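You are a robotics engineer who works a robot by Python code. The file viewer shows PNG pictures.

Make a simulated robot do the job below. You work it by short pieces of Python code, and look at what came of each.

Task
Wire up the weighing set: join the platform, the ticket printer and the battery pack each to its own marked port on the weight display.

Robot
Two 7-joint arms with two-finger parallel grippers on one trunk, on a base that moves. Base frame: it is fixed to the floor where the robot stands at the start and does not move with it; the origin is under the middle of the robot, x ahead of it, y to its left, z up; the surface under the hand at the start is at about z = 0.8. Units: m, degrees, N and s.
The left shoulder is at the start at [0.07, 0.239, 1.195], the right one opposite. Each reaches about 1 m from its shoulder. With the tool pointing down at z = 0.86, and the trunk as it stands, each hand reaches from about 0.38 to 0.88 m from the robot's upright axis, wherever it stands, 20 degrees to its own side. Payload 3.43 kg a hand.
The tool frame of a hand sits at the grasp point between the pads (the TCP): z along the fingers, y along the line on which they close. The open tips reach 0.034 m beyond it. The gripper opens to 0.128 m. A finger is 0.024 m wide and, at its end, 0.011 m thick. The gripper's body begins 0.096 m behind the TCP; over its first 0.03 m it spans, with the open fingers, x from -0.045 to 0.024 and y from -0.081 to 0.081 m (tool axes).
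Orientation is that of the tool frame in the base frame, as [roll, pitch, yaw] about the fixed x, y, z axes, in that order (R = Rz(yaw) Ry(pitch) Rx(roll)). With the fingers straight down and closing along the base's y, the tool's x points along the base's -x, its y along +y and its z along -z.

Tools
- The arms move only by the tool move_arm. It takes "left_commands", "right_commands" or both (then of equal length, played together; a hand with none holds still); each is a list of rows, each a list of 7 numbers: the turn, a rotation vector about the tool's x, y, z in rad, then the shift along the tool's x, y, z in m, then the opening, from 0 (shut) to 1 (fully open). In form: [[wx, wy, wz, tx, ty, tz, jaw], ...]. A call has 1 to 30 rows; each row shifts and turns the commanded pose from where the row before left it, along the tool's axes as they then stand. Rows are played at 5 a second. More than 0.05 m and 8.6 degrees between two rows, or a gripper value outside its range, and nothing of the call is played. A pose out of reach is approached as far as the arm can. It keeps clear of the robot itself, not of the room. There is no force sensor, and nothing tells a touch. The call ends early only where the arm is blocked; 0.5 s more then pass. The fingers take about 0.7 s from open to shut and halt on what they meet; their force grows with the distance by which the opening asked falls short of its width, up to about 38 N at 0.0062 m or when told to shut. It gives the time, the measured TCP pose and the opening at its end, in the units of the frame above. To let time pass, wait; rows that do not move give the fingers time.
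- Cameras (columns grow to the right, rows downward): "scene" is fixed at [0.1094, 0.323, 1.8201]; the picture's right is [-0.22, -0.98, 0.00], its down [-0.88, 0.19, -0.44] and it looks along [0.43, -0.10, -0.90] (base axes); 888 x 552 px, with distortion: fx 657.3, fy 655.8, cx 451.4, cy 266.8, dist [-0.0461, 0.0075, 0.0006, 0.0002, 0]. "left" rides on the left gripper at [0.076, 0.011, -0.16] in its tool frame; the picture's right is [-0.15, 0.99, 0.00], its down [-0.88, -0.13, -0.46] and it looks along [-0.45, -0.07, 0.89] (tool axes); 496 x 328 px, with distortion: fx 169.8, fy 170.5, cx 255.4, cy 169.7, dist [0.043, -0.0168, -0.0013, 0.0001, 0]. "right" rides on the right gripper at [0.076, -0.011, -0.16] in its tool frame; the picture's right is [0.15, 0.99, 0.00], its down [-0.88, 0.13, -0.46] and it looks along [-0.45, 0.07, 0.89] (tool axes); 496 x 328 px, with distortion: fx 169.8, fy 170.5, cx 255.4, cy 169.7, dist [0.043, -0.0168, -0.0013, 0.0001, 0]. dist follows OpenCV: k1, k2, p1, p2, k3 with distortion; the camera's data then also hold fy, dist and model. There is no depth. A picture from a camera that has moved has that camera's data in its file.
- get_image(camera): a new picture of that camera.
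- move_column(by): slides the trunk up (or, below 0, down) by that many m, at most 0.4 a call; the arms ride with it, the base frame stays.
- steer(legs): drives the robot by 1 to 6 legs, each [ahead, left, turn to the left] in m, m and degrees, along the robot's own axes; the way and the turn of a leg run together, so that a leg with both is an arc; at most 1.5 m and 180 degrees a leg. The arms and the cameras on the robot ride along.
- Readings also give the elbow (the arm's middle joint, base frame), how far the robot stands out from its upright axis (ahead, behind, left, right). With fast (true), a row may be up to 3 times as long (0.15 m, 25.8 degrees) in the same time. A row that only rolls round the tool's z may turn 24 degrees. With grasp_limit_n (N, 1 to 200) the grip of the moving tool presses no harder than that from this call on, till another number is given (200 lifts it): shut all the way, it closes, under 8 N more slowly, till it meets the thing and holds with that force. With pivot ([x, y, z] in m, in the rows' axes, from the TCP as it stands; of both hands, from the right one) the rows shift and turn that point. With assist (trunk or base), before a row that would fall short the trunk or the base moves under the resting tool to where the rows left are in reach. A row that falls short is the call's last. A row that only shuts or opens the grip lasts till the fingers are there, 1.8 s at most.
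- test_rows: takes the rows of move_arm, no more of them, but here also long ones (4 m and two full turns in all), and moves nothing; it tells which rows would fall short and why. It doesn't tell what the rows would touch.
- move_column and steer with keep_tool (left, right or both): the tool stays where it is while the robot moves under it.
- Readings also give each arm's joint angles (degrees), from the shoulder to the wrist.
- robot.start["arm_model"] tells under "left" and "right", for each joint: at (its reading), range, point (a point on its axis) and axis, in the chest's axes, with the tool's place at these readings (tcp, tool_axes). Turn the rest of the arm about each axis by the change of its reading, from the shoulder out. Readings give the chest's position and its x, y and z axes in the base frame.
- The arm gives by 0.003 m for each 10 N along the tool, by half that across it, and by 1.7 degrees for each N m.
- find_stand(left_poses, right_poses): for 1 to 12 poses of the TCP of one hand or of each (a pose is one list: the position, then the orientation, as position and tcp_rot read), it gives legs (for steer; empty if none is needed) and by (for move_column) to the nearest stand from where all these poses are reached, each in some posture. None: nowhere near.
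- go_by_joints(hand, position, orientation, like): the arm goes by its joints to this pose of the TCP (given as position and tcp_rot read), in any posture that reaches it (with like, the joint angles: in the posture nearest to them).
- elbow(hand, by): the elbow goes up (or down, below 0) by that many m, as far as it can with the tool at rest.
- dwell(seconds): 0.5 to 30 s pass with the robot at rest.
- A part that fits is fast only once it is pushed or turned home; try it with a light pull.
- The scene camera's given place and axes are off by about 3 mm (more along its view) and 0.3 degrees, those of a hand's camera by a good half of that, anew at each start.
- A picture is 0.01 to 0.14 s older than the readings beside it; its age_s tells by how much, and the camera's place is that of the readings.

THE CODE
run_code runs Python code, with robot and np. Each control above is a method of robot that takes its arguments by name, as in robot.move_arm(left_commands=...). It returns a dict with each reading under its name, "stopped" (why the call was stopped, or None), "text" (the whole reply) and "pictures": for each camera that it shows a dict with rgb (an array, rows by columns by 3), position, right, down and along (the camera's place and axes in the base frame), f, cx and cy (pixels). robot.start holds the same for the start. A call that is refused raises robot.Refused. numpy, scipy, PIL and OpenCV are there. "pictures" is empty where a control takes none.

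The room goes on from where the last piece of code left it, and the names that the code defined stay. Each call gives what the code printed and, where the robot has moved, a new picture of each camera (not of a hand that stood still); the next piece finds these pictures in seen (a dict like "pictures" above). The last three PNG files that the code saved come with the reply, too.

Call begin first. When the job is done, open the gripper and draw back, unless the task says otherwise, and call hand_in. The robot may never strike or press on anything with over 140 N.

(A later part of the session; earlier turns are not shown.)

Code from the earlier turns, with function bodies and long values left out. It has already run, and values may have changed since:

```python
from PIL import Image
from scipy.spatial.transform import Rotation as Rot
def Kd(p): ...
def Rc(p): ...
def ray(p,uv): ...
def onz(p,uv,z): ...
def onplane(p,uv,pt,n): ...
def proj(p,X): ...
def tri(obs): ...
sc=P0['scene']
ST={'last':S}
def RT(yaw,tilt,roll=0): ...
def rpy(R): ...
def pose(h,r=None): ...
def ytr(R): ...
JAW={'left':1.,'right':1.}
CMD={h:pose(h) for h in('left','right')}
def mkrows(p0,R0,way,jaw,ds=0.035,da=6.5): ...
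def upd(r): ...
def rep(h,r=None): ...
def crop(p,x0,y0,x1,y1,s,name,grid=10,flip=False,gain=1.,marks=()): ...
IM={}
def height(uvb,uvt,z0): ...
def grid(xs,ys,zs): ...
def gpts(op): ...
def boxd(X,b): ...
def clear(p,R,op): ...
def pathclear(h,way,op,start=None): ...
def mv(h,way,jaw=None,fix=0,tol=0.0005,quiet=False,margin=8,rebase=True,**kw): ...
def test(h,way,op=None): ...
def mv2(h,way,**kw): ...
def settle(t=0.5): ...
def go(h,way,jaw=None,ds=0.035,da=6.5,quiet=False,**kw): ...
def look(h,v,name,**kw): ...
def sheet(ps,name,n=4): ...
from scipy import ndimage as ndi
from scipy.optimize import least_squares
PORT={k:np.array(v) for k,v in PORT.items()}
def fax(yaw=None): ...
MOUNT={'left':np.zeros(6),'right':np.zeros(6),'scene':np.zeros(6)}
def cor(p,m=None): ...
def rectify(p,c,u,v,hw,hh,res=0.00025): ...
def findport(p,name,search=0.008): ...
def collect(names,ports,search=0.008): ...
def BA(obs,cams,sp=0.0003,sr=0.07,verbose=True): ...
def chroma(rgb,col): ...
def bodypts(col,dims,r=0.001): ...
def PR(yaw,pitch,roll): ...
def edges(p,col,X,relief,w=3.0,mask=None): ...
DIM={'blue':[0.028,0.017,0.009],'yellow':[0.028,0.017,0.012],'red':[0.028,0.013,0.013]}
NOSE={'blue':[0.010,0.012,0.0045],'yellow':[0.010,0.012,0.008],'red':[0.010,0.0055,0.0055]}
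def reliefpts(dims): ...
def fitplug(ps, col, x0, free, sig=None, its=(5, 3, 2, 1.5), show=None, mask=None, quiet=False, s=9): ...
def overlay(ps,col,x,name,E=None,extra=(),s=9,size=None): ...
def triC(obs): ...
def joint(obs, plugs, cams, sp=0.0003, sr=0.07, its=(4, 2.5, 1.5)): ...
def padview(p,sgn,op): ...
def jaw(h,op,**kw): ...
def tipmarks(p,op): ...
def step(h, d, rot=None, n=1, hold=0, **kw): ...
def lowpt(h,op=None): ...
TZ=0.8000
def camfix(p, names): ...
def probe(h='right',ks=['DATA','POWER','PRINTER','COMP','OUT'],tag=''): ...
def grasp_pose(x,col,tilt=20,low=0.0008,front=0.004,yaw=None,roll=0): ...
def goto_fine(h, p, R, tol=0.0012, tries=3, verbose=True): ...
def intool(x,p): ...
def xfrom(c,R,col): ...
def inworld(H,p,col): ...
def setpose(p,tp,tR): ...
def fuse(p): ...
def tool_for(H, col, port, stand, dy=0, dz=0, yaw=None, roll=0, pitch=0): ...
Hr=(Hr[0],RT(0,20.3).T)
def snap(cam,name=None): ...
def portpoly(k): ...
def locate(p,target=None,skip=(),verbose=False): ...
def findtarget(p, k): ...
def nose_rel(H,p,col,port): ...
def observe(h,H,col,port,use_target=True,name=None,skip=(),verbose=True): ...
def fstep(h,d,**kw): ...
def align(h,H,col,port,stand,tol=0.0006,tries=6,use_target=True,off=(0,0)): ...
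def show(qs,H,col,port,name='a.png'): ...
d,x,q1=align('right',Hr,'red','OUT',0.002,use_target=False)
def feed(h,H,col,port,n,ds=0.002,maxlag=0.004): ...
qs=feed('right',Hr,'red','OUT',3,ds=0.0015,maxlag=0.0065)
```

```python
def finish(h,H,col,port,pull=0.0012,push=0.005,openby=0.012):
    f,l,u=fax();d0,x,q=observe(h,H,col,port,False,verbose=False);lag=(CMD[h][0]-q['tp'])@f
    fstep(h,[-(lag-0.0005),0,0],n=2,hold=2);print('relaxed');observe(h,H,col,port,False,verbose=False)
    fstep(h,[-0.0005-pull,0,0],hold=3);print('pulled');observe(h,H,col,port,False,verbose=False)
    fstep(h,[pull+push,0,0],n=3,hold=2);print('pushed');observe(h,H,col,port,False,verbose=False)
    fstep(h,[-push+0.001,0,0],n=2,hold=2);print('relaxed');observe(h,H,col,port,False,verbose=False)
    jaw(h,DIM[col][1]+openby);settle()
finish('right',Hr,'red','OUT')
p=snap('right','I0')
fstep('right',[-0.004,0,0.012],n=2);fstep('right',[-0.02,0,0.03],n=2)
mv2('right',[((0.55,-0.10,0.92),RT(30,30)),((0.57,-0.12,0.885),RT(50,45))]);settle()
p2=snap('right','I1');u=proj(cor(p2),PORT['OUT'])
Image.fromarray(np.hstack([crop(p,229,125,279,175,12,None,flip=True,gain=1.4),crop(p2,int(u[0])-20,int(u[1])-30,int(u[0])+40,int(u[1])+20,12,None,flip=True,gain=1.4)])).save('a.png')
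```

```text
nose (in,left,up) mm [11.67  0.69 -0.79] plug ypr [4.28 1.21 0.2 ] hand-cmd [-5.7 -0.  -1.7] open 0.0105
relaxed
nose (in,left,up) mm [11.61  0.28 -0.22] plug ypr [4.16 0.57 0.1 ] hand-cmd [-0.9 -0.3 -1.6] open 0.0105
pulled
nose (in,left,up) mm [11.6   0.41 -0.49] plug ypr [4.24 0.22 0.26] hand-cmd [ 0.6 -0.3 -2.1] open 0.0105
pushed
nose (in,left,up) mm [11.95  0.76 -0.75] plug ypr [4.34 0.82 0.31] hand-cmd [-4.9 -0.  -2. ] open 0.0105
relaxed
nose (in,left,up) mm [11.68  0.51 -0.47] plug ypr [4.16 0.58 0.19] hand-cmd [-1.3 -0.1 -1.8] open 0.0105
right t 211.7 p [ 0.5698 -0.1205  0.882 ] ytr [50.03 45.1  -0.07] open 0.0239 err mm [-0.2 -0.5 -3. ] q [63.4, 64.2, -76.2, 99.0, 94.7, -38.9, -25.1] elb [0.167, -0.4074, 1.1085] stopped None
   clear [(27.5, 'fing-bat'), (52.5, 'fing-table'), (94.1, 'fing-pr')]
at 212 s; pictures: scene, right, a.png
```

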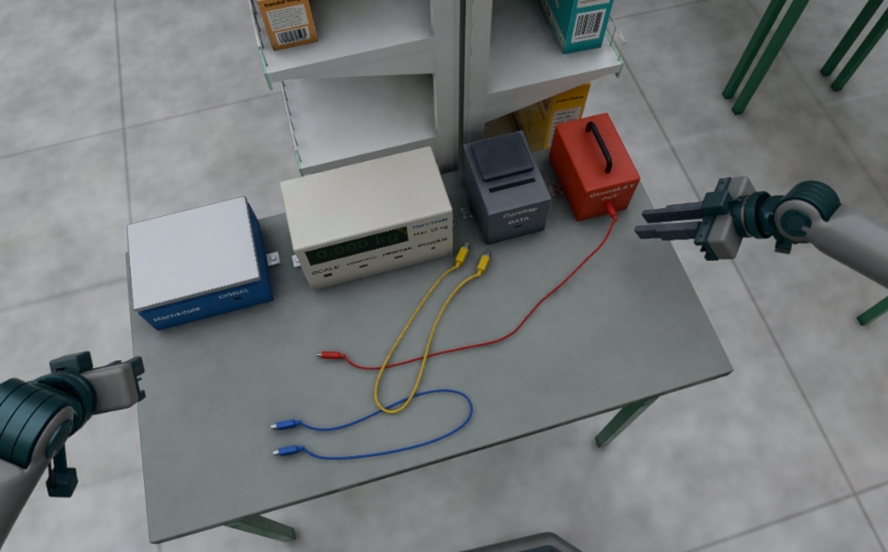

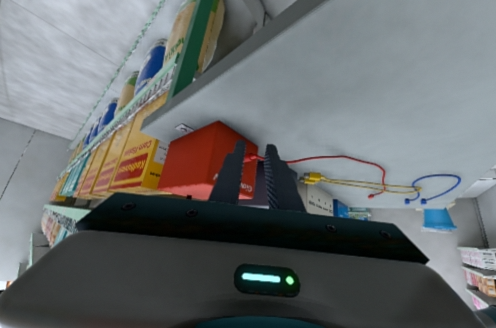

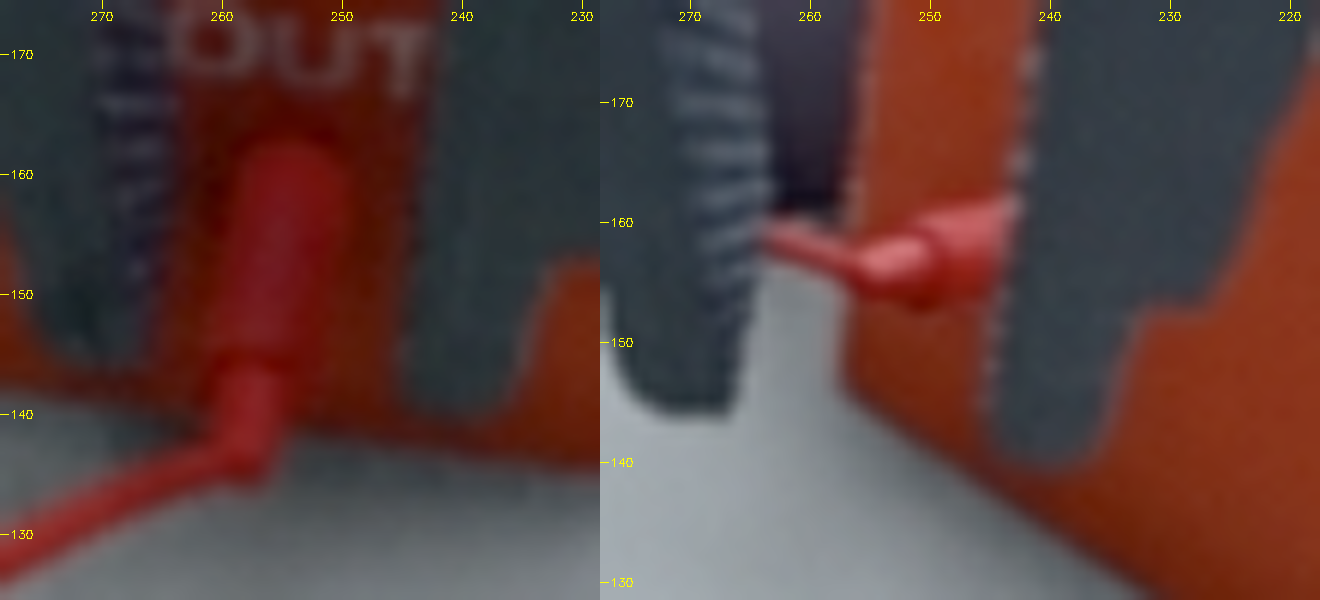

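```python
p2=look('right',[((0.585,-0.085,0.915),RT(62,48))],'I2');u=proj(cor(p2),PORT['OUT'])
crop(p2,int(u[0])-25,int(u[1])-25,int(u[0])+45,int(u[1])+20,14,'a.png',flip=True,gain=1.4);
```

```text
right t 213.7 p [ 0.5844 -0.0843  0.9128] ytr [62.22 47.9   0.2 ] open 0.0239 err mm [-0.6  0.7 -2.2] q [64.1, 59.4, -71.5, 93.0, 107.6, -47.0, -43.3] elb [0.1954, -0.3921, 1.0979] stopped None
at 214 s; pictures: scene, right, a.png
```

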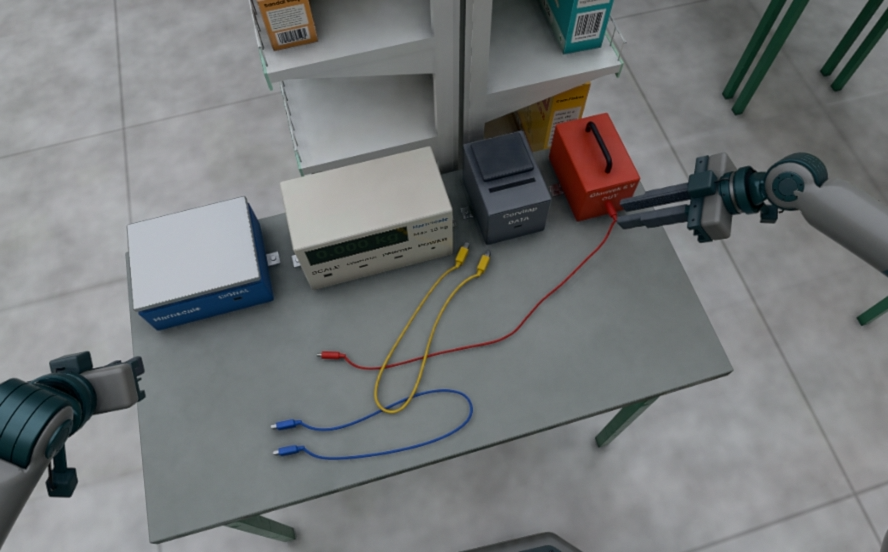

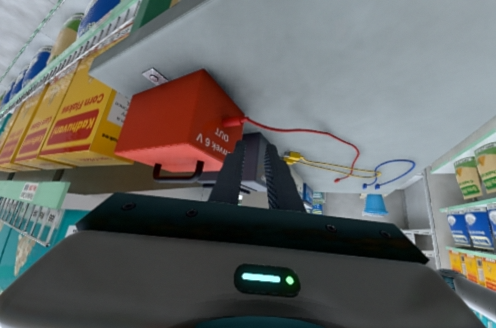

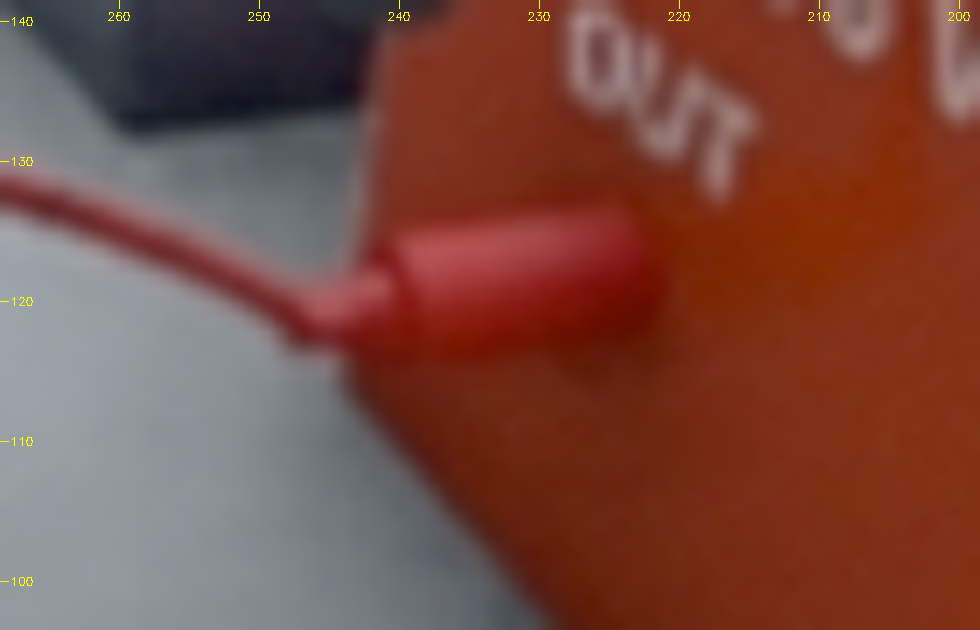

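```python
s=snap('scene','S1')
def blobs(p,col,z,minarea=40):
    ch=chroma(p['rgb'],col);m=ch>(55 if col!='red' else 60)
    m2=ndi.binary_opening(m,np.ones((5,5)));lab,n=ndi.label(m2);out=[]
    for i in range(1,n+1):
        ys,xs=np.where(lab==i)
        if minarea<len(ys)<220:
            X=onz(cor(p),(xs.mean(),ys.mean()),z)
            if 0.25<X[0]<0.66 and -0.2<X[1]<0.75:
                XY=np.array([onz(cor(p),(a,b),z)[:2] for a,b in zip(xs[::2],ys[::2])]);w,v=np.linalg.eigh(np.cov(XY.T))
                out.append((X,np.degrees(np.arctan2(v[1,1],v[0,1]))%180,len(ys)))
    return out
# scene camera correction from the ports and plugs already measured
so=[((327.6,274.7),PORT['SCALE']),((363,265.5),PORT['COMP']),((398.2,256.5),PORT['PRINTER']),((433,247.6),PORT['POWER']),((517.5,225.7),PORT['DATA']),((237.3,298),PORT['SIGNAL']),((607,202.7),PORT['OUT']),((285,424.7),[0.388,0.5308,0.808]),((287.7,450.3),[0.348,0.531,0.808])]
f=lambda m:np.r_[np.concatenate([proj(cor(sc,m),X)-u for u,X in so])/0.4,m[:3]/0.005,m[3:]/0.004]
sm=least_squares(f,np.zeros(6),x_scale=1e-3);MOUNT['scene']=sm.x;print(sm.x,np.round(sm.fun*.4,1))
for c in('red','blue','yellow'): print(c,blobs(s,c,0.807))
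```

```text
[ 0.0018 -0.0055 -0.0034 -0.0026  0.0015  0.0016] [-0.4  0.  -0.2  0.1 -0.3 -0.  -0.3 -0.   0.2  0.2 -0.5  0.2  0.5  0.3  0.6 -0.4  0.5 -0.2  0.1 -0.4 -0.3 -0.3  0.2  0.2]
red [(array([ 0.657 , -0.0801,  0.807 ]), np.float64(1.951865639953752), 139), (array([0.6186, 0.2026, 0.807 ]), np.float64(146.90997381208444), 84), (array([0.5946, 0.1702, 0.807 ]), np.float64(143.66228608322254), 92), (array([0.4862, 0.4473, 0.807 ]), np.float64(76.04370731549696), 100)]
blue [(array([0.389 , 0.5287, 0.807 ]), np.float64(87.58382529143032), 151), (array([0.3489, 0.5307, 0.807 ]), np.float64(87.37932804983245), 146)]
yellow [(array([0.6172, 0.2033, 0.807 ]), np.float64(147.27212851324464), 136), (array([0.5933, 0.1709, 0.807 ]), np.float64(144.96491749528528), 144)]
at 214 s; pictures: none, as the robot has not moved
```

```python
def hz(col,roll): return DIM[col][1]/2 if col=='red' or abs(abs(roll)-90)<45 else DIM[col][2]/2
def hover(h,col,x,way=(),tilt=20,op=None,name='G0',low=0.0008,front=0.004,roll=0,up=0.022):
    x=np.array(x[:6],float);x[2]=TZ+hz(col,x[5]);g,Rg=grasp_pose(x,col,tilt,low,front,roll=roll)
    w=list(way)+[(g+[0,0,0.06],Rg),(g+[0,0,up],Rg)]
    r=test(h,w+[(g,Rg)],op)
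    if 'every row' not in r['text']: raise RuntimeError('reach')
    if op and abs(ST['last'][h+'_opening']-op)>0.002: jaw(h,op)
    p=look(h,w,name)
    return fitplug([p],col,x,[0,1,3],show='a.png')
def descend(h,col,x,tilt=20,low=0.0008,front=0.004,roll=0,name='G1',dy=0.):
    g,Rg=grasp_pose(x,col,tilt,low,front,roll=roll);g=g-Rg[:,1]*(FOFF[h]-dy)
    print(pathclear(h,[(g,Rg)],ST['last'][h+'_opening']))
    mv2(h,[(g+[0,0,0.008],Rg)],margin=3,quiet=True);settle()
    p=snap(h);e=g+[0,0,0.008]-p['tp'];e=np.clip(e*0.7,-0.003,0.003)
    step(h,e+[0,0,-0.008],n=2,hold=2)
    p=snap(h,name)
    lo=(p['tp']+grid([-.012,.012],[-.008,.008],[0.034])@p['tR'].T)[:,2].min()
    if lo>TZ+low+0.0009: step(h,[0,0,TZ+low-lo],hold=2);p=snap(h,name);lo=(p['tp']+grid([-.012,.012],[-.008,.008],[0.034])@p['tR'].T)[:,2].min()
    x=fitplug([p],col,x[:6],[0,1,3],show='a.png');print('low %.4f'%lo,'in tool',intool(x,p)[0],ytr(p['tR']))
    return x
FOFF={'left':0.0011,'right':0.0018}
r2=hover('right','red',[0.4862,0.4473,0,76,0,0],way=[((0.52,-0.05,0.97),RT(30,25)),((0.48,0.15,0.97),RT(50,20))],op=0.028)
r2=descend('right','red',r2)
```

```text
5 every row is in reach [(0.8, 'fing-table'), (26.8, 'fing-bat'), (43.9, 'body-disp')]
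right t 220.9 p [0.4828 0.4336 0.8573] ytr [75.83 20.2   0.09] open 0.0275 err mm [-0.2 -0.7 -1.6] q [77.0, -3.7, -90.5, 78.9, 74.5, -67.6, 7.6] elb [0.3825, 0.0224, 1.1021] stopped None
red c [0.485  0.4495 0.8057] ypr [76.3  0.   0. ] dims [27.  11.4 11.4] n [48] rms 0.09 sd [0.1  0.24 0.41]
[(0.8, 'fing-table'), (43.1, 'body-disp'), (92.2, 'fing-disp')]
red c [0.4851 0.4495 0.8057] ypr [76.4  0.   0. ] dims [27.  11.4 11.4] n [49] rms 0.12 sd [0.1  0.24 0.39]
low 0.8016 in tool [-0.0012  0.0008  0.0345] [76.42 20.08  0.18]
at 223 s; pictures: scene, right, a.png
```

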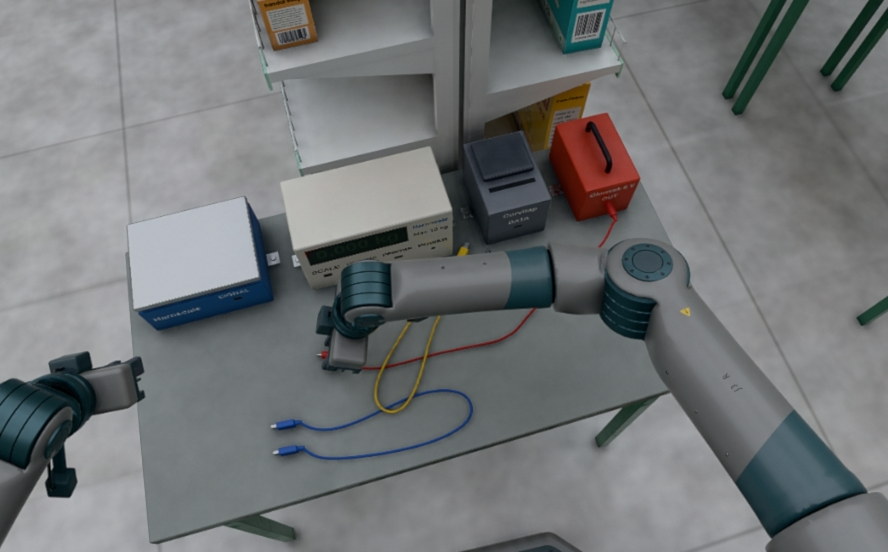

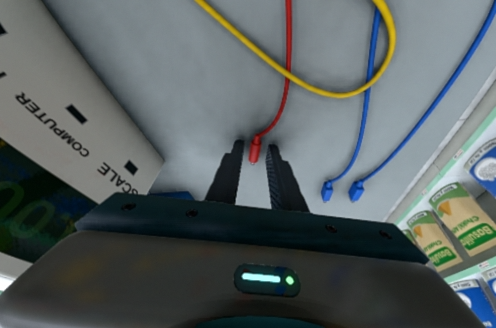

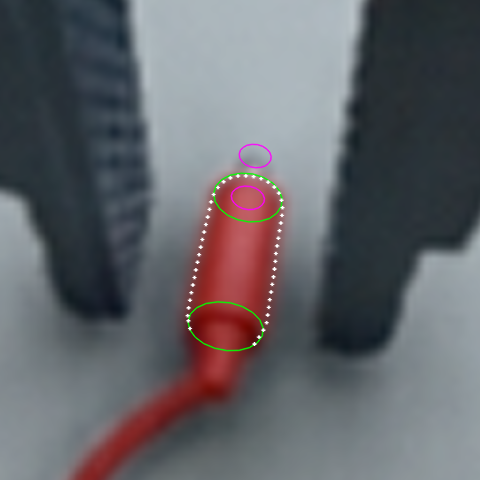

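```python
def grip(h,col,x,name='G2'):
    print('opening',jaw(h,0.0));settle()
    p=snap(h,name);x=np.array(x[:6]);x[3]=ytr(p['tR'])[0]
    xg=fitplug([p],col,x,[0,1]);H=intool(xg,p);print('in tool',H[0]);return H
step('right',[0,0,-0.001],hold=2)
Hr=grip('right','red',r2)
g=CMD['right'][0].copy();R=CMD['right'][1]
way=[(g+[0,0,0.012],R),((0.42,0.425,0.851),R),((0.36,0.395,0.853),R),((0.325,0.345,0.853),R)]
test('right',way)
mv2('right',way,ds=0.012,margin=2);settle()
```

```text
opening 0.0107
red c [0.4835 0.4502 0.8057] ypr [76.3  0.   0. ] dims [27.  11.4 11.4] n [49] rms 0.31 sd [0.12 0.29]
in tool [-0.0013  0.0019  0.0327]
4 every row is in reach [(6.3, 'fing-table'), (43.8, 'body-disp'), (100.9, 'fing-disp')]
right t 229.2 p [0.3244 0.3455 0.8543] ytr [76.27 20.    0.19] open 0.0107 err mm [-0.6  0.5  1.3] q [74.8, 7.8, -95.0, 116.6, 62.1, -73.8, 34.6] elb [0.3856, -0.0628, 1.0826] stopped None
   clear [(6.3, 'fing-table'), (43.8, 'body-disp'), (100.9, 'fing-disp')]
at 230 s; pictures: scene, right
```

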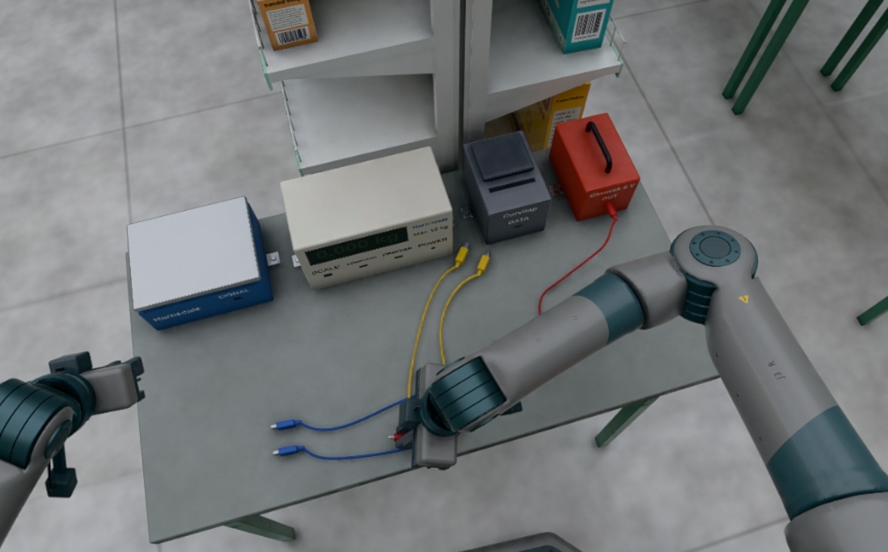

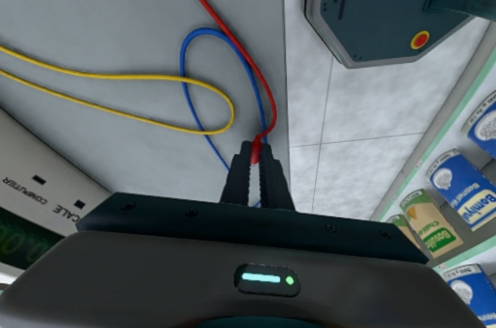

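```python
way=[((0.37,0.29,0.92),RT(70,20)),((0.43,0.15,0.97),RT(50,20)),((0.48,-0.02,0.94),RT(25,20)),((0.50,-0.12,0.90),RT(10,20))]
test('right',way)
mv2('right',way,ds=0.02);settle()
```

```text
4 every row is in reach [(25.1, 'fing-table'), (124.1, 'fing-bat'), (143.0, 'body-table')]
right t 236.6 p [ 0.5003 -0.1196  0.8979] ytr [10.   20.1   0.28] open 0.0107 err mm [ 0.3  0.4 -2.1] q [75.9, 60.9, -85.0, 116.9, 65.7, -72.6, 48.8] elb [0.2028, -0.394, 1.1463] stopped None
   clear [(25.1, 'fing-table'), (124.1, 'fing-bat'), (143.0, 'body-table')]
at 237 s; pictures: scene, right
```

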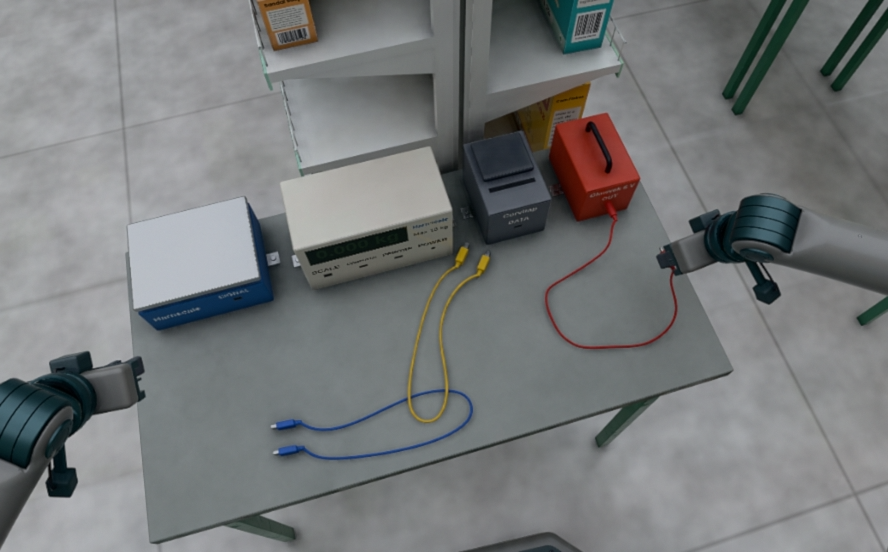

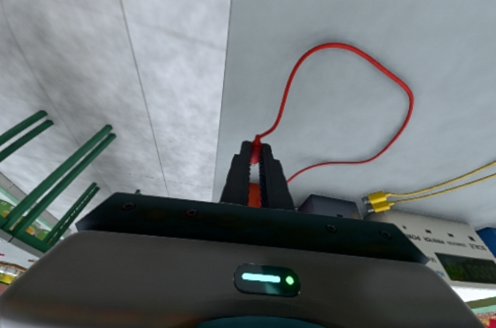

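```python
s=snap('scene','S2');cs=cor(s)
ch=chroma(s['rgb'],'yellow');pts=[]
for v in range(272,330,6):
    seg=ch[v,405:452] if v>280 else ch[v,430:455];o=405 if v>280 else 430
    lab,n=ndi.label(seg>35);xs=np.where(lab==1)[0];u=o+(xs*seg[xs]).sum()/seg[xs].sum();pts.append(onz(cs,(u,v),0.802))
pts=np.array(pts);print(pts)
i=4;c=pts[i];dd=pts[i-1]-pts[i+1];yaw=np.degrees(np.arctan2(dd[1],dd[0]));print(c,yaw)
R=RT(yaw,10);g=np.array([c[0],c[1],TZ+0.0005+0.012*np.sin(np.radians(10))])-0.034*R[:,2]
way=[((0.48,0.45,0.97),RT(-10,20)),(g+[0,0,0.06],R),(g+[0,0,0.02],R)]
test('left',way+[(g,R)],0.02)
jaw('left',0.02)
p=look('left',way,'G0')
crop(p,215,110,295,190,9,'a.png',flip=True,gain=1.3,marks=list(proj(cor(p),pts)));
```

```text
[[0.5943 0.2336 0.802 ]
 [0.5851 0.2452 0.802 ]
 [0.5755 0.2542 0.802 ]
 [0.5657 0.2623 0.802 ]
 [0.5557 0.2687 0.802 ]
 [0.5459 0.2757 0.802 ]
 [0.5359 0.2811 0.802 ]
 [0.526  0.2865 0.802 ]
 [0.5161 0.2917 0.802 ]
 [0.5063 0.2968 0.802 ]]
[0.5557 0.2687 0.802 ] -34.067368597102664
4 every row is in reach [(-2.7, 'body-disp'), (0.5, 'fing-table'), (44.7, 'fing-disp')]
left t 242.8 p [0.5527 0.2717 0.8575] ytr [-34.12   9.8   -0.1 ] open 0.0196 err mm [ 1.9 -0.3  1.4] q [63.7, 22.8, -66.6, 94.4, 61.3, -94.6, 28.8] elb [0.3421, 0.5801, 1.0272] stopped None
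at 243 s; pictures: scene, left, a.png
```

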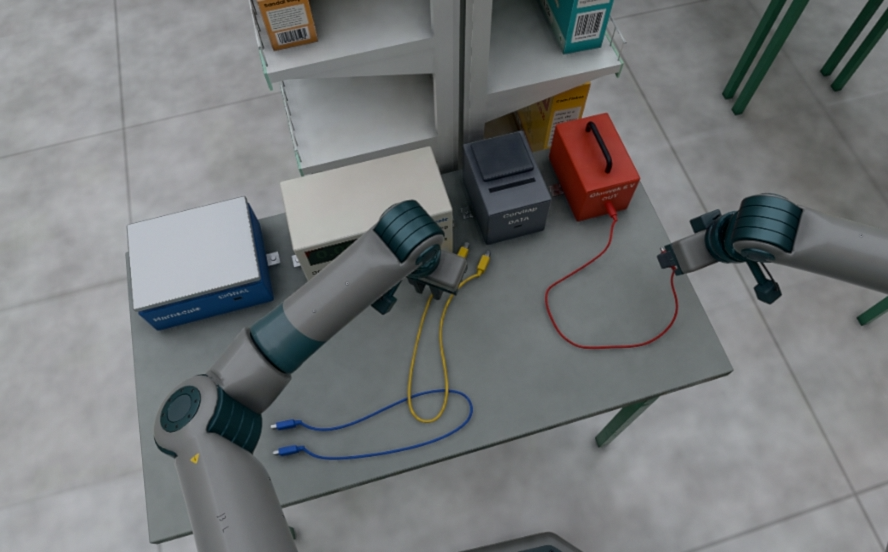

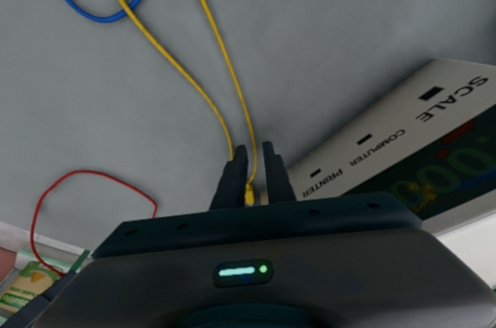

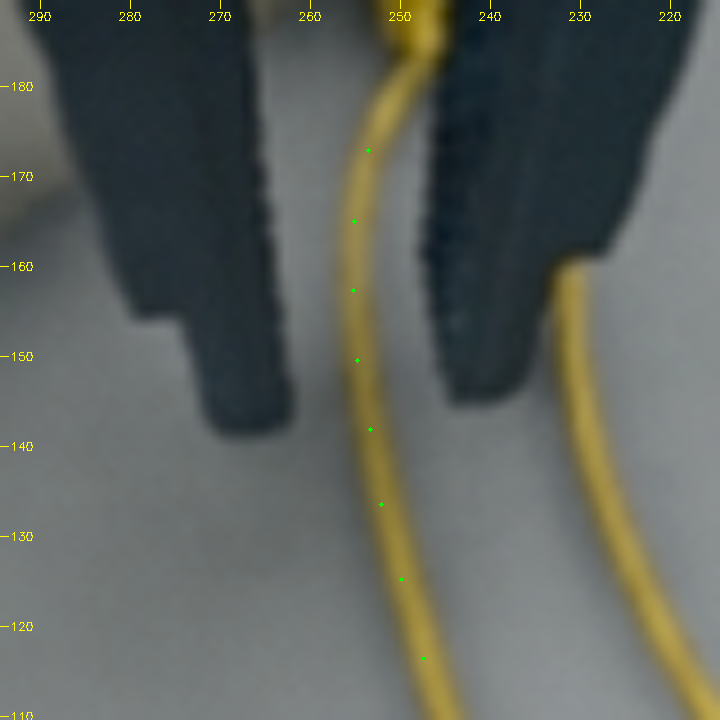

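```python
i=7;c=pts[i];dd=pts[i-1]-pts[i+1];yaw=np.degrees(np.arctan2(dd[1],dd[0]))
R=RT(yaw,10);g=np.array([c[0],c[1],TZ+0.0003+0.012*np.sin(np.radians(10))])-0.034*R[:,2]
jaw('left',0.016)
mv2('left',[(g+[0,0,0.02],R),(g+[0,0,0.006],R)],margin=3);settle()
p=snap('left');step('left',[0,0,g[2]-p['tp'][2]],n=2,hold=2);print(lowpt('left'))
print(jaw('left',0.0,grasp_limit_n=12));settle()
p=snap('left');crop(p,215,110,295,190,9,'a.png',flip=True,gain=1.3);
if ST['last']['left_opening']>0.0015:
    mv2('left',[(g+[0,0,0.004],R),(g+[-0.05,0.028,0.005],R),(g+[-0.095,0.07,0.005],R)],ds=0.01,margin=-1);settle()
```

```text
left t 244.0 p [0.5236 0.2885 0.8428] ytr [-28.38   9.7    0.1 ] open 0.0159 err mm [ 2.8 -0.8  0.9] q [61.1, 26.1, -67.2, 101.0, 59.5, -95.1, 37.5] elb [0.3261, 0.602, 1.0154] stopped None
   clear [(6.3, 'fing-table'), (10.0, 'body-disp'), (51.5, 'fing-disp')]
0.800764209496199
0.003
left t 250.9 p [0.4245 0.3597 0.8408] ytr [-28.43  10.1    0.39] open 0.003 err mm [-1.3  0.4 -0.1] q [54.7, 39.2, -65.7, 122.2, 59.4, -96.9, 44.4] elb [0.2673, 0.6874, 1.0075] stopped None
   clear [(4.3, 'fing-table'), (31.5, 'body-disp'), (78.6, 'fing-disp')]
at 252 s; pictures: scene, left, a.png
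```

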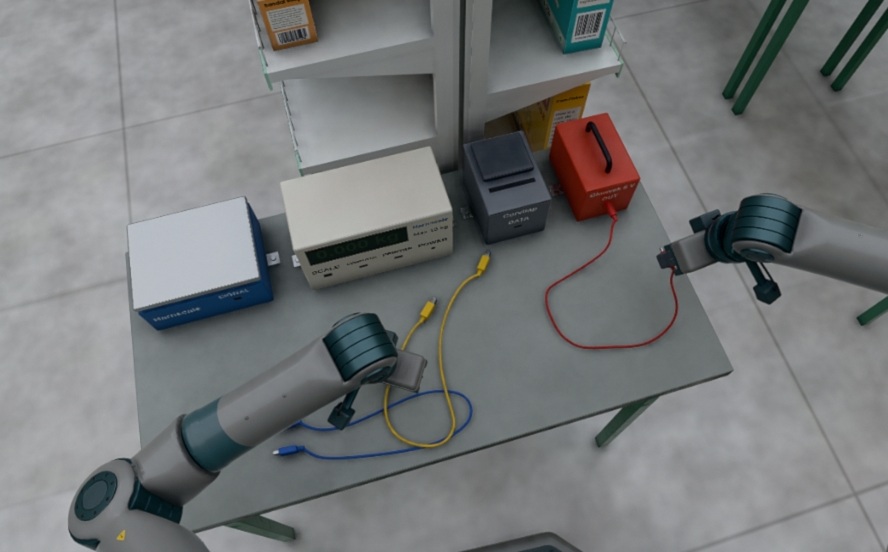

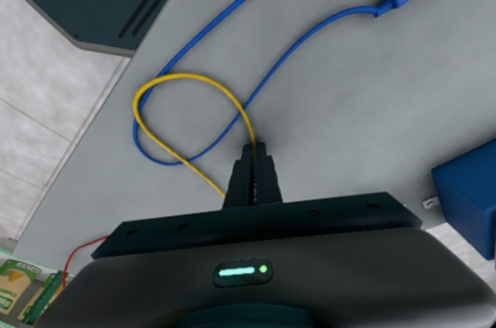

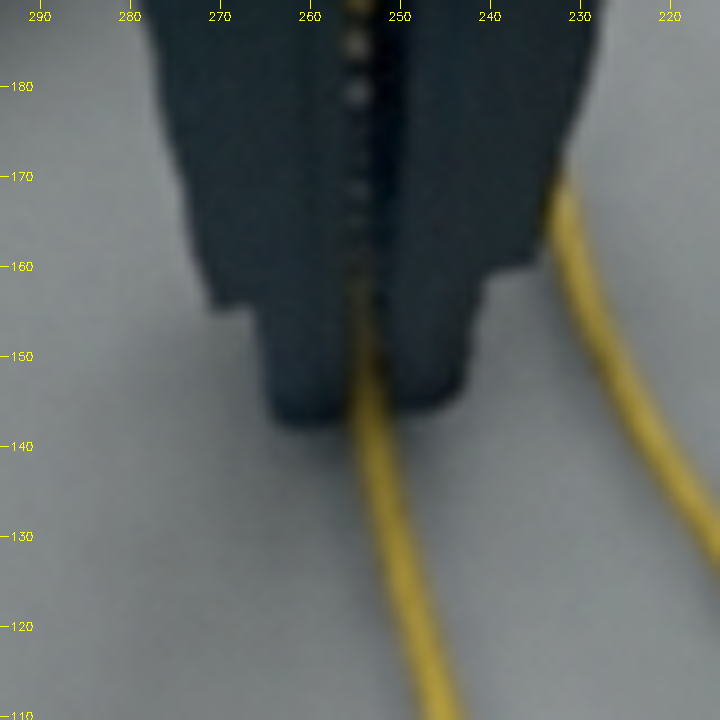

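```python
step('left',[0,0,-0.003],hold=1);jaw('left',0.016,grasp_limit_n=200);step('left',[0,0,0.04],n=2);settle()
s=snap('scene');bl=blobs(s,'yellow',0.808);print(bl)
X,a,_=min(bl,key=lambda b:b[0][0])
y1=hover('left','yellow',[X[0],X[1],0,a-180,0,90],tilt=10,op=0.032,low=0.006,front=0.001)
p=IM['G0']
for roll in(90,0): fitplug([p],'yellow',[y1[0],y1[1],TZ+hz('yellow',roll),y1[3],0,roll],[0,1,3])
```

```text
[(array([0.5938, 0.1702, 0.808 ]), np.float64(146.28693877516724), 133), (array([0.5289, 0.281 , 0.808 ]), np.float64(141.5866847172492), 154)]
3 every row is in reach [(6.0, 'fing-table'), (19.2, 'body-disp'), (65.7, 'fing-disp')]
left t 257.3 p [0.5246 0.2851 0.8628] ytr [-38.42  10.    -0.1 ] open 0.0324 err mm [ 0.2  0.6 -0.8] q [63.3, 26.2, -67.2, 101.0, 62.9, -94.8, 28.1] elb [0.3317, 0.6024, 1.0304] stopped None
yellow c [0.529  0.2798 0.808 ] ypr [-41.5   0.   90. ] dims [26. 16. 12.] n [54] rms 0.15 sd [0.16 0.15 0.42]
yellow c [0.529  0.2798 0.808 ] ypr [-41.6   0.   90. ] dims [26. 16. 12.] n [54] rms 0.14 sd [0.16 0.15 0.42]
yellow c [0.5308 0.2781 0.806 ] ypr [-41.5   0.    0. ] dims [26. 16. 12.] n [56] rms 0.96 sd [0.3  0.32 4.1 ]
at 257 s; pictures: scene, left, a.png
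```

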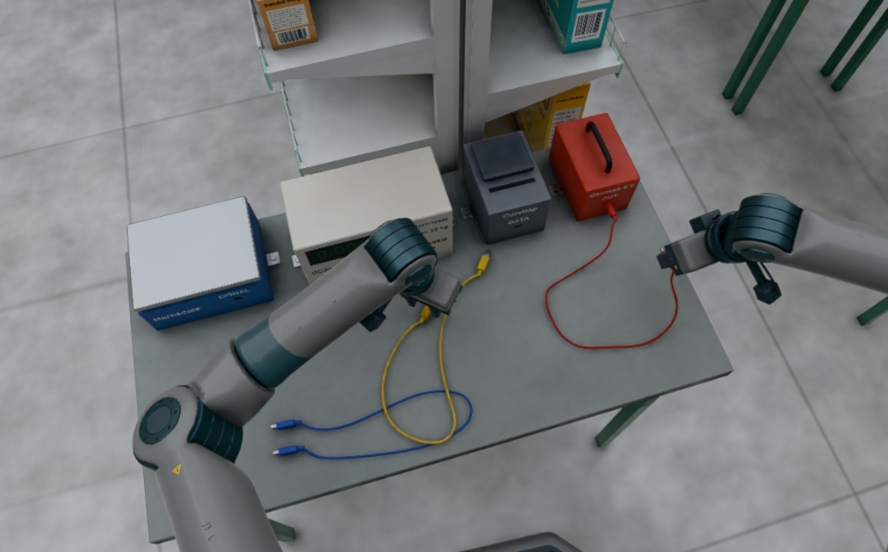

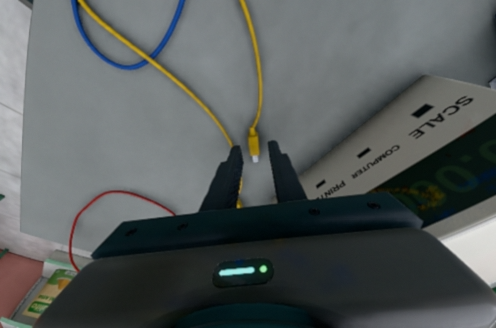

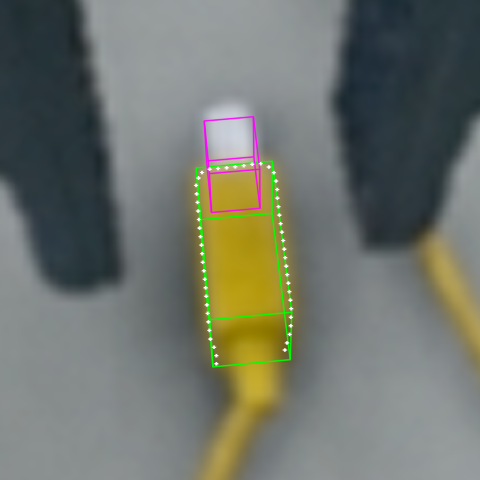

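```python
NOSE['yellow']=[0.012,0.012,0.008];NOSE['red']=[0.0105,0.0055,0.0055]
def lean_pose(H,col,xy,yaw,theta,edge_z):
    # tool pose for the on-edge plug leaned by theta about its axis, lowest edge at edge_z
    f=np.array([np.cos(np.radians(yaw)),np.sin(np.radians(yaw)),0]);Q=Rot.from_rotvec(np.radians(theta)*f).as_matrix()
    Rp=Q@PR(yaw,0,90);R=Rp@H[1].T;low=(bodypts(col,DIM[col])@Rp.T)[:,2].min()
    c=np.array([xy[0],xy[1],edge_z-low]);return c-R@H[0],R
g,Rg=grasp_pose(y1,'yellow',0,0.011,0.001);print(pathclear('left',[(g,Rg)],0.026))
jaw('left',0.026)
mv2('left',[(g+[0,0,0.015],Rg)],margin=5)
y1=descend('left','yellow',y1,tilt=0,low=0.011,front=0.001)
```

```text
[(0.6, 'body-disp'), (11.0, 'fing-table'), (54.0, 'fing-disp')]
left t 258.8 p [0.5289 0.2798 0.8621] ytr [-41.4   0.   -0.1] open 0.0261 err mm [-0.1 -0.   2.1] q [66.6, 21.2, -69.5, 91.7, 68.0, -101.2, 22.9] elb [0.351, 0.566, 1.0445] stopped None
   clear [(6.0, 'body-disp'), (26.0, 'fing-table'), (54.3, 'fing-disp')]
[(1.0, 'body-disp'), (11.0, 'fing-table'), (54.4, 'fing-disp')]
Traceback (most recent call last):
  File "code49", line 11, in <module>
    y1=descend('left','yellow',y1,tilt=0,low=0.011,front=0.001)
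  File "code43", line 14, in descend
    mv2(h,[(g+[0,0,0.008],Rg)],margin=3,quiet=True);settle()
    ~~~^^^^^^^^^^^^^^^^^^^^^^^^^^^^^^^^^^^^^^^^^^^^
  File "code12", line 3, in mv2
    kw.setdefault('rebase',False); return mv(h,way,**kw)
                                          ~~^^^^^^^^^^^^
  File "code9", line 42, in mv
    if c[0][0]<margin: raise RuntimeError('clearance '+str(c))
                       ^^^^^^^^^^^^^^^^^^^^^^^^^^^^^^^^^^^^^^^
RuntimeError: clearance [(1.4, 'body-disp'), (19.0, 'fing-table'), (54.8, 'fing-disp')]
at 259 s; pictures: scene, left
```

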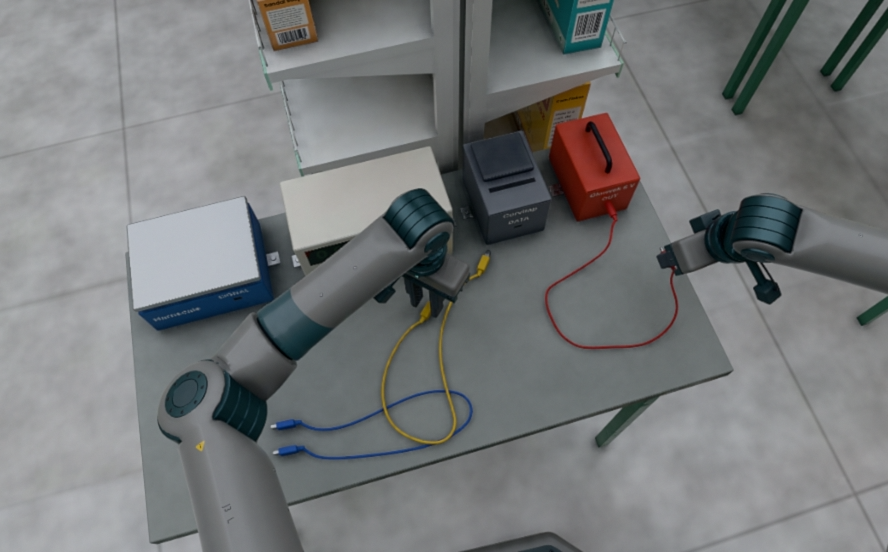

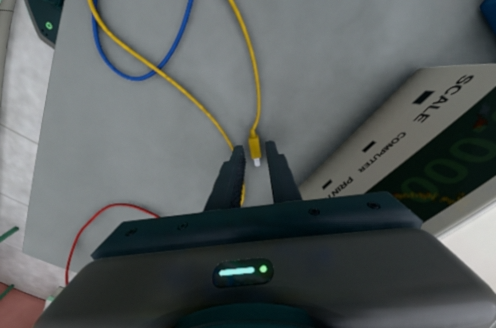

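```python
g,Rg=grasp_pose(y1,'yellow',6,0.0102,0.001);print(pathclear('left',[(g,Rg)],0.026))
mv2('left',[(g+[0,0,0.016],Rg)],margin=5)
y1=descend('left','yellow',y1,tilt=6,low=0.0102,front=0.001)
Hy=grip('left','yellow',y1)
step('left',[-0.01,0,0.03],n=3);settle();p=snap('left');print(ST['last']['left_opening'])
overlay([p],'yellow',inworld(Hy,p,'yellow'),'b.png')
for th in(-42,42):
    t,R=lean_pose(Hy,'yellow',(0.50,0.60),80,th,TZ);print(th,t,R[:,2],clear(t,R,0.012)['fing-table'])
```

```text
[(5.4, 'body-disp'), (10.2, 'fing-table'), (57.2, 'fing-disp')]
left t 259.7 p [0.5266 0.2829 0.8614] ytr [-41.39   5.8    0.1 ] open 0.0261 err mm [0.3 0.8 0.1] q [64.8, 24.2, -68.3, 97.2, 65.3, -97.4, 24.3] elb [0.341, 0.5884, 1.0357] stopped None
   clear [(10.0, 'body-disp'), (26.2, 'fing-table'), (57.7, 'fing-disp')]
[(10.2, 'fing-table'), (11.0, 'body-disp'), (63.7, 'fing-disp')]
yellow c [0.5283 0.2791 0.808 ] ypr [-38.1   0.   90. ] dims [26. 16. 12.] n [58] rms 0.15 sd [0.15 0.14 0.39]
low 0.8107 in tool [-0.0007 -0.0005  0.038 ] [-41.39   5.75   0.11]
opening 0.0116
yellow c [0.528  0.2791 0.808 ] ypr [-41.4   0.   90. ] dims [26. 16. 12.] n [57] rms 0.42 sd [0.16 0.15]
in tool [-0.0003 -0.0001  0.0361]
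0.0116
-42 [0.4756 0.6003 0.8362] [ 0.6717 -0.0176 -0.7406] -0.0012372389625892044
42 [0.5229 0.592  0.8363] [-0.6398  0.2136 -0.7383] -0.0011109081966913514
at 264 s; pictures: scene, left, a.png, b.png
```

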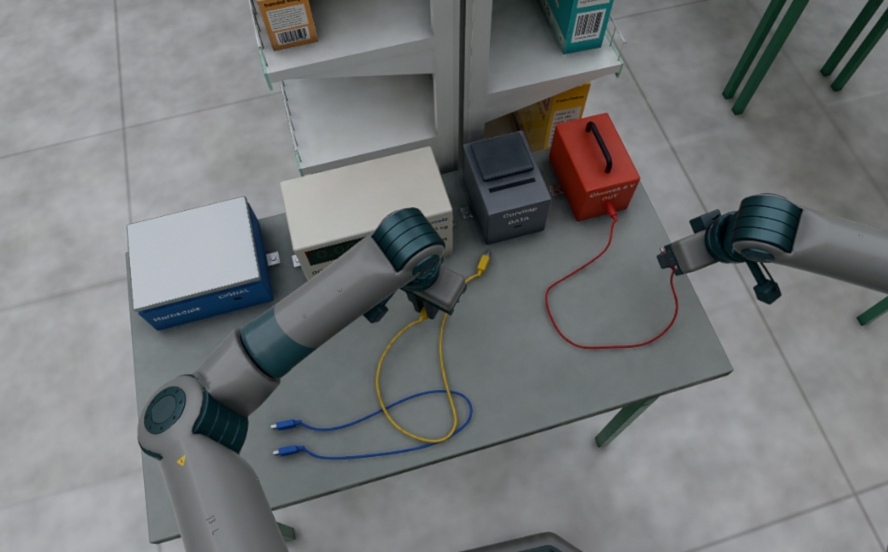

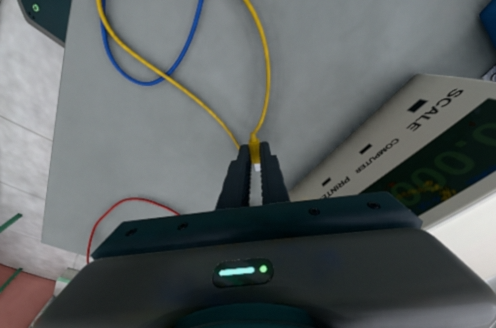

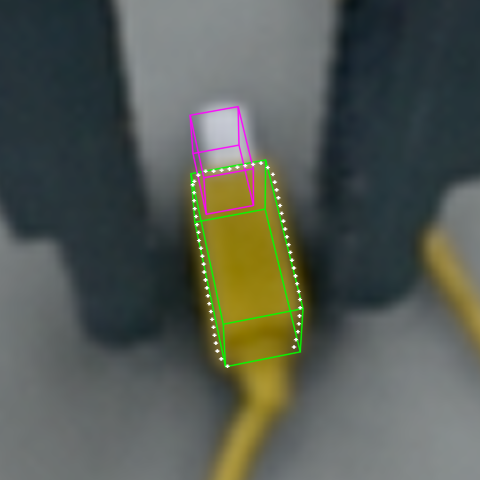

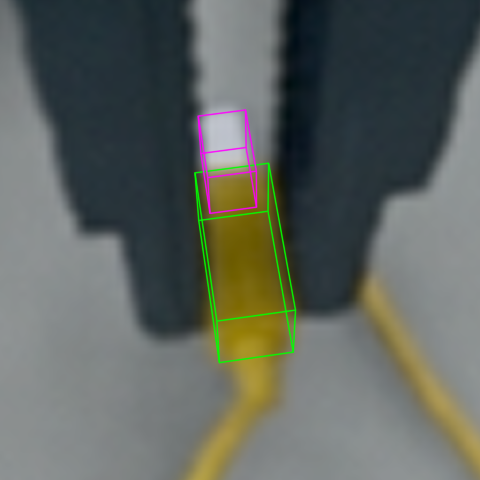

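```python
XY=(0.495,0.595);YW=75
t,R=lean_pose(Hy,'yellow',XY,YW,-42,TZ)
way=[((0.50,0.36,0.92),RT(-20,6)),((0.48,0.48,0.93),RT(30,10,-10)),(t+[0,0,0.05],R),(t+[0,0,0.010],R)]
r=test('left',way+[(t,R)])
if 'every row' in r['text']:
    p=look('left',way,'K0',ds=0.025,margin=5)
    overlay([p],'yellow',inworld(Hy,p,'yellow'),'a.png')
```

```text
7 every row is in reach [(-1.1, 'fing-table'), (39.1, 'body-disp'), (48.7, 'body-table')]
left t 270.9 p [0.4698 0.5969 0.8446] ytr [ 74.76   5.76 -41.66] open 0.0116 err mm [-0.9 -0.5 -1.6] q [21.8, 70.0, -40.3, 125.2, 34.1, -56.7, 133.4] elb [0.0568, 0.8346, 1.053] stopped None
at 271 s; pictures: scene, left, a.png
```

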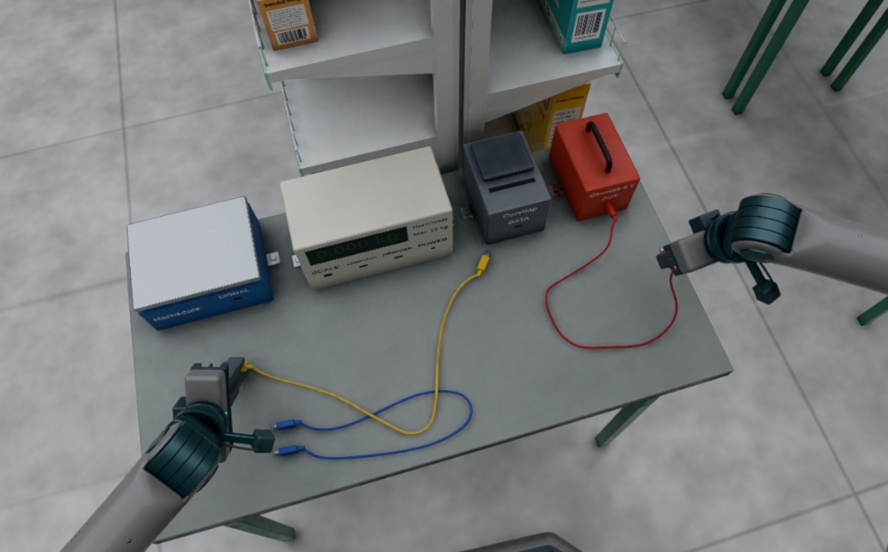

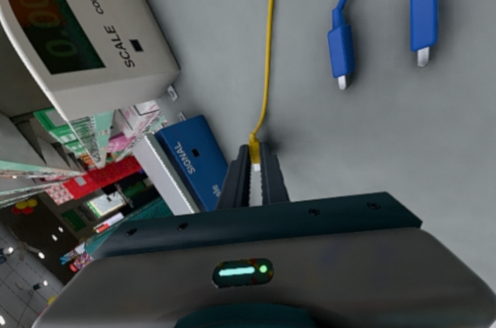

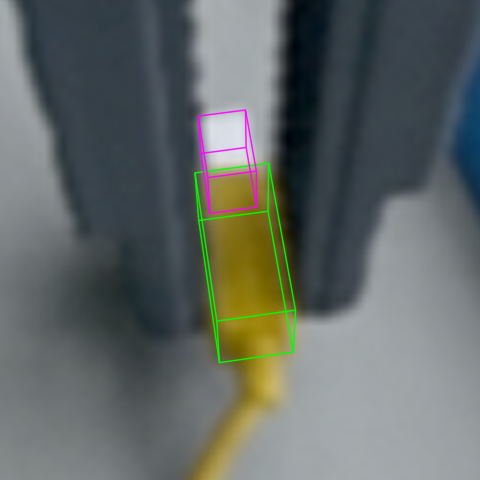

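```python
def laydown(h,H,col,yaw,theta):
    p=snap(h);x=inworld(H,p,col);low=(x[:3]+bodypts(col,DIM[col])@PR(*x[3:6]).T)[:,2].min()
    fl=clear(p['tp'],p['tR'],DIM[col][2])['fing-table']
    dz=-min(low-TZ,fl+0.0005);print('plug low',low,'finger',fl,'dz',dz)
    step(h,[0,0,dz],n=3,hold=2);p0=snap(h);print('now finger',clear(p0['tp'],p0['tR'],DIM[col][2])['fing-table'],'lag',np.round((p0['tp']-CMD[h][0])*1e3,1))
    R=CMD[h][1];hd=np.array([np.sin(np.radians(yaw)),-np.cos(np.radians(yaw)),0])*(-np.sign(theta))
    JAW[h]=(DIM[col][2]+0.0035)/0.128
    step(h,[0,0,0.0012],hold=4);p1=snap(h);print('open',ST['last'][h+'_opening'])
    step(h,-hd*0.012+[0,0,0.0005],n=4,hold=1);p2=snap(h)
    step(h,-hd*0.015+[0,0,0.002],n=3,hold=1);p3=snap(h)
    step(h,-hd*0.01+[0,0,0.03],n=2,hold=1)
    Image.fromarray(np.hstack([crop(q,222,120,282,180,8,None,flip=True,gain=1.3) for q in(p0,p1,p2,p3)])).save('b.png')
laydown('left',Hy,'yellow',YW,-42)
```

```text
plug low 0.809052476536116 finger 0.007884222328722323 dz -0.008384222328722324
now finger -0.00010219862736138285 lag [-0.6 -0.7 -0.4]
open 0.0159
at 276 s; pictures: scene, left, b.png
```

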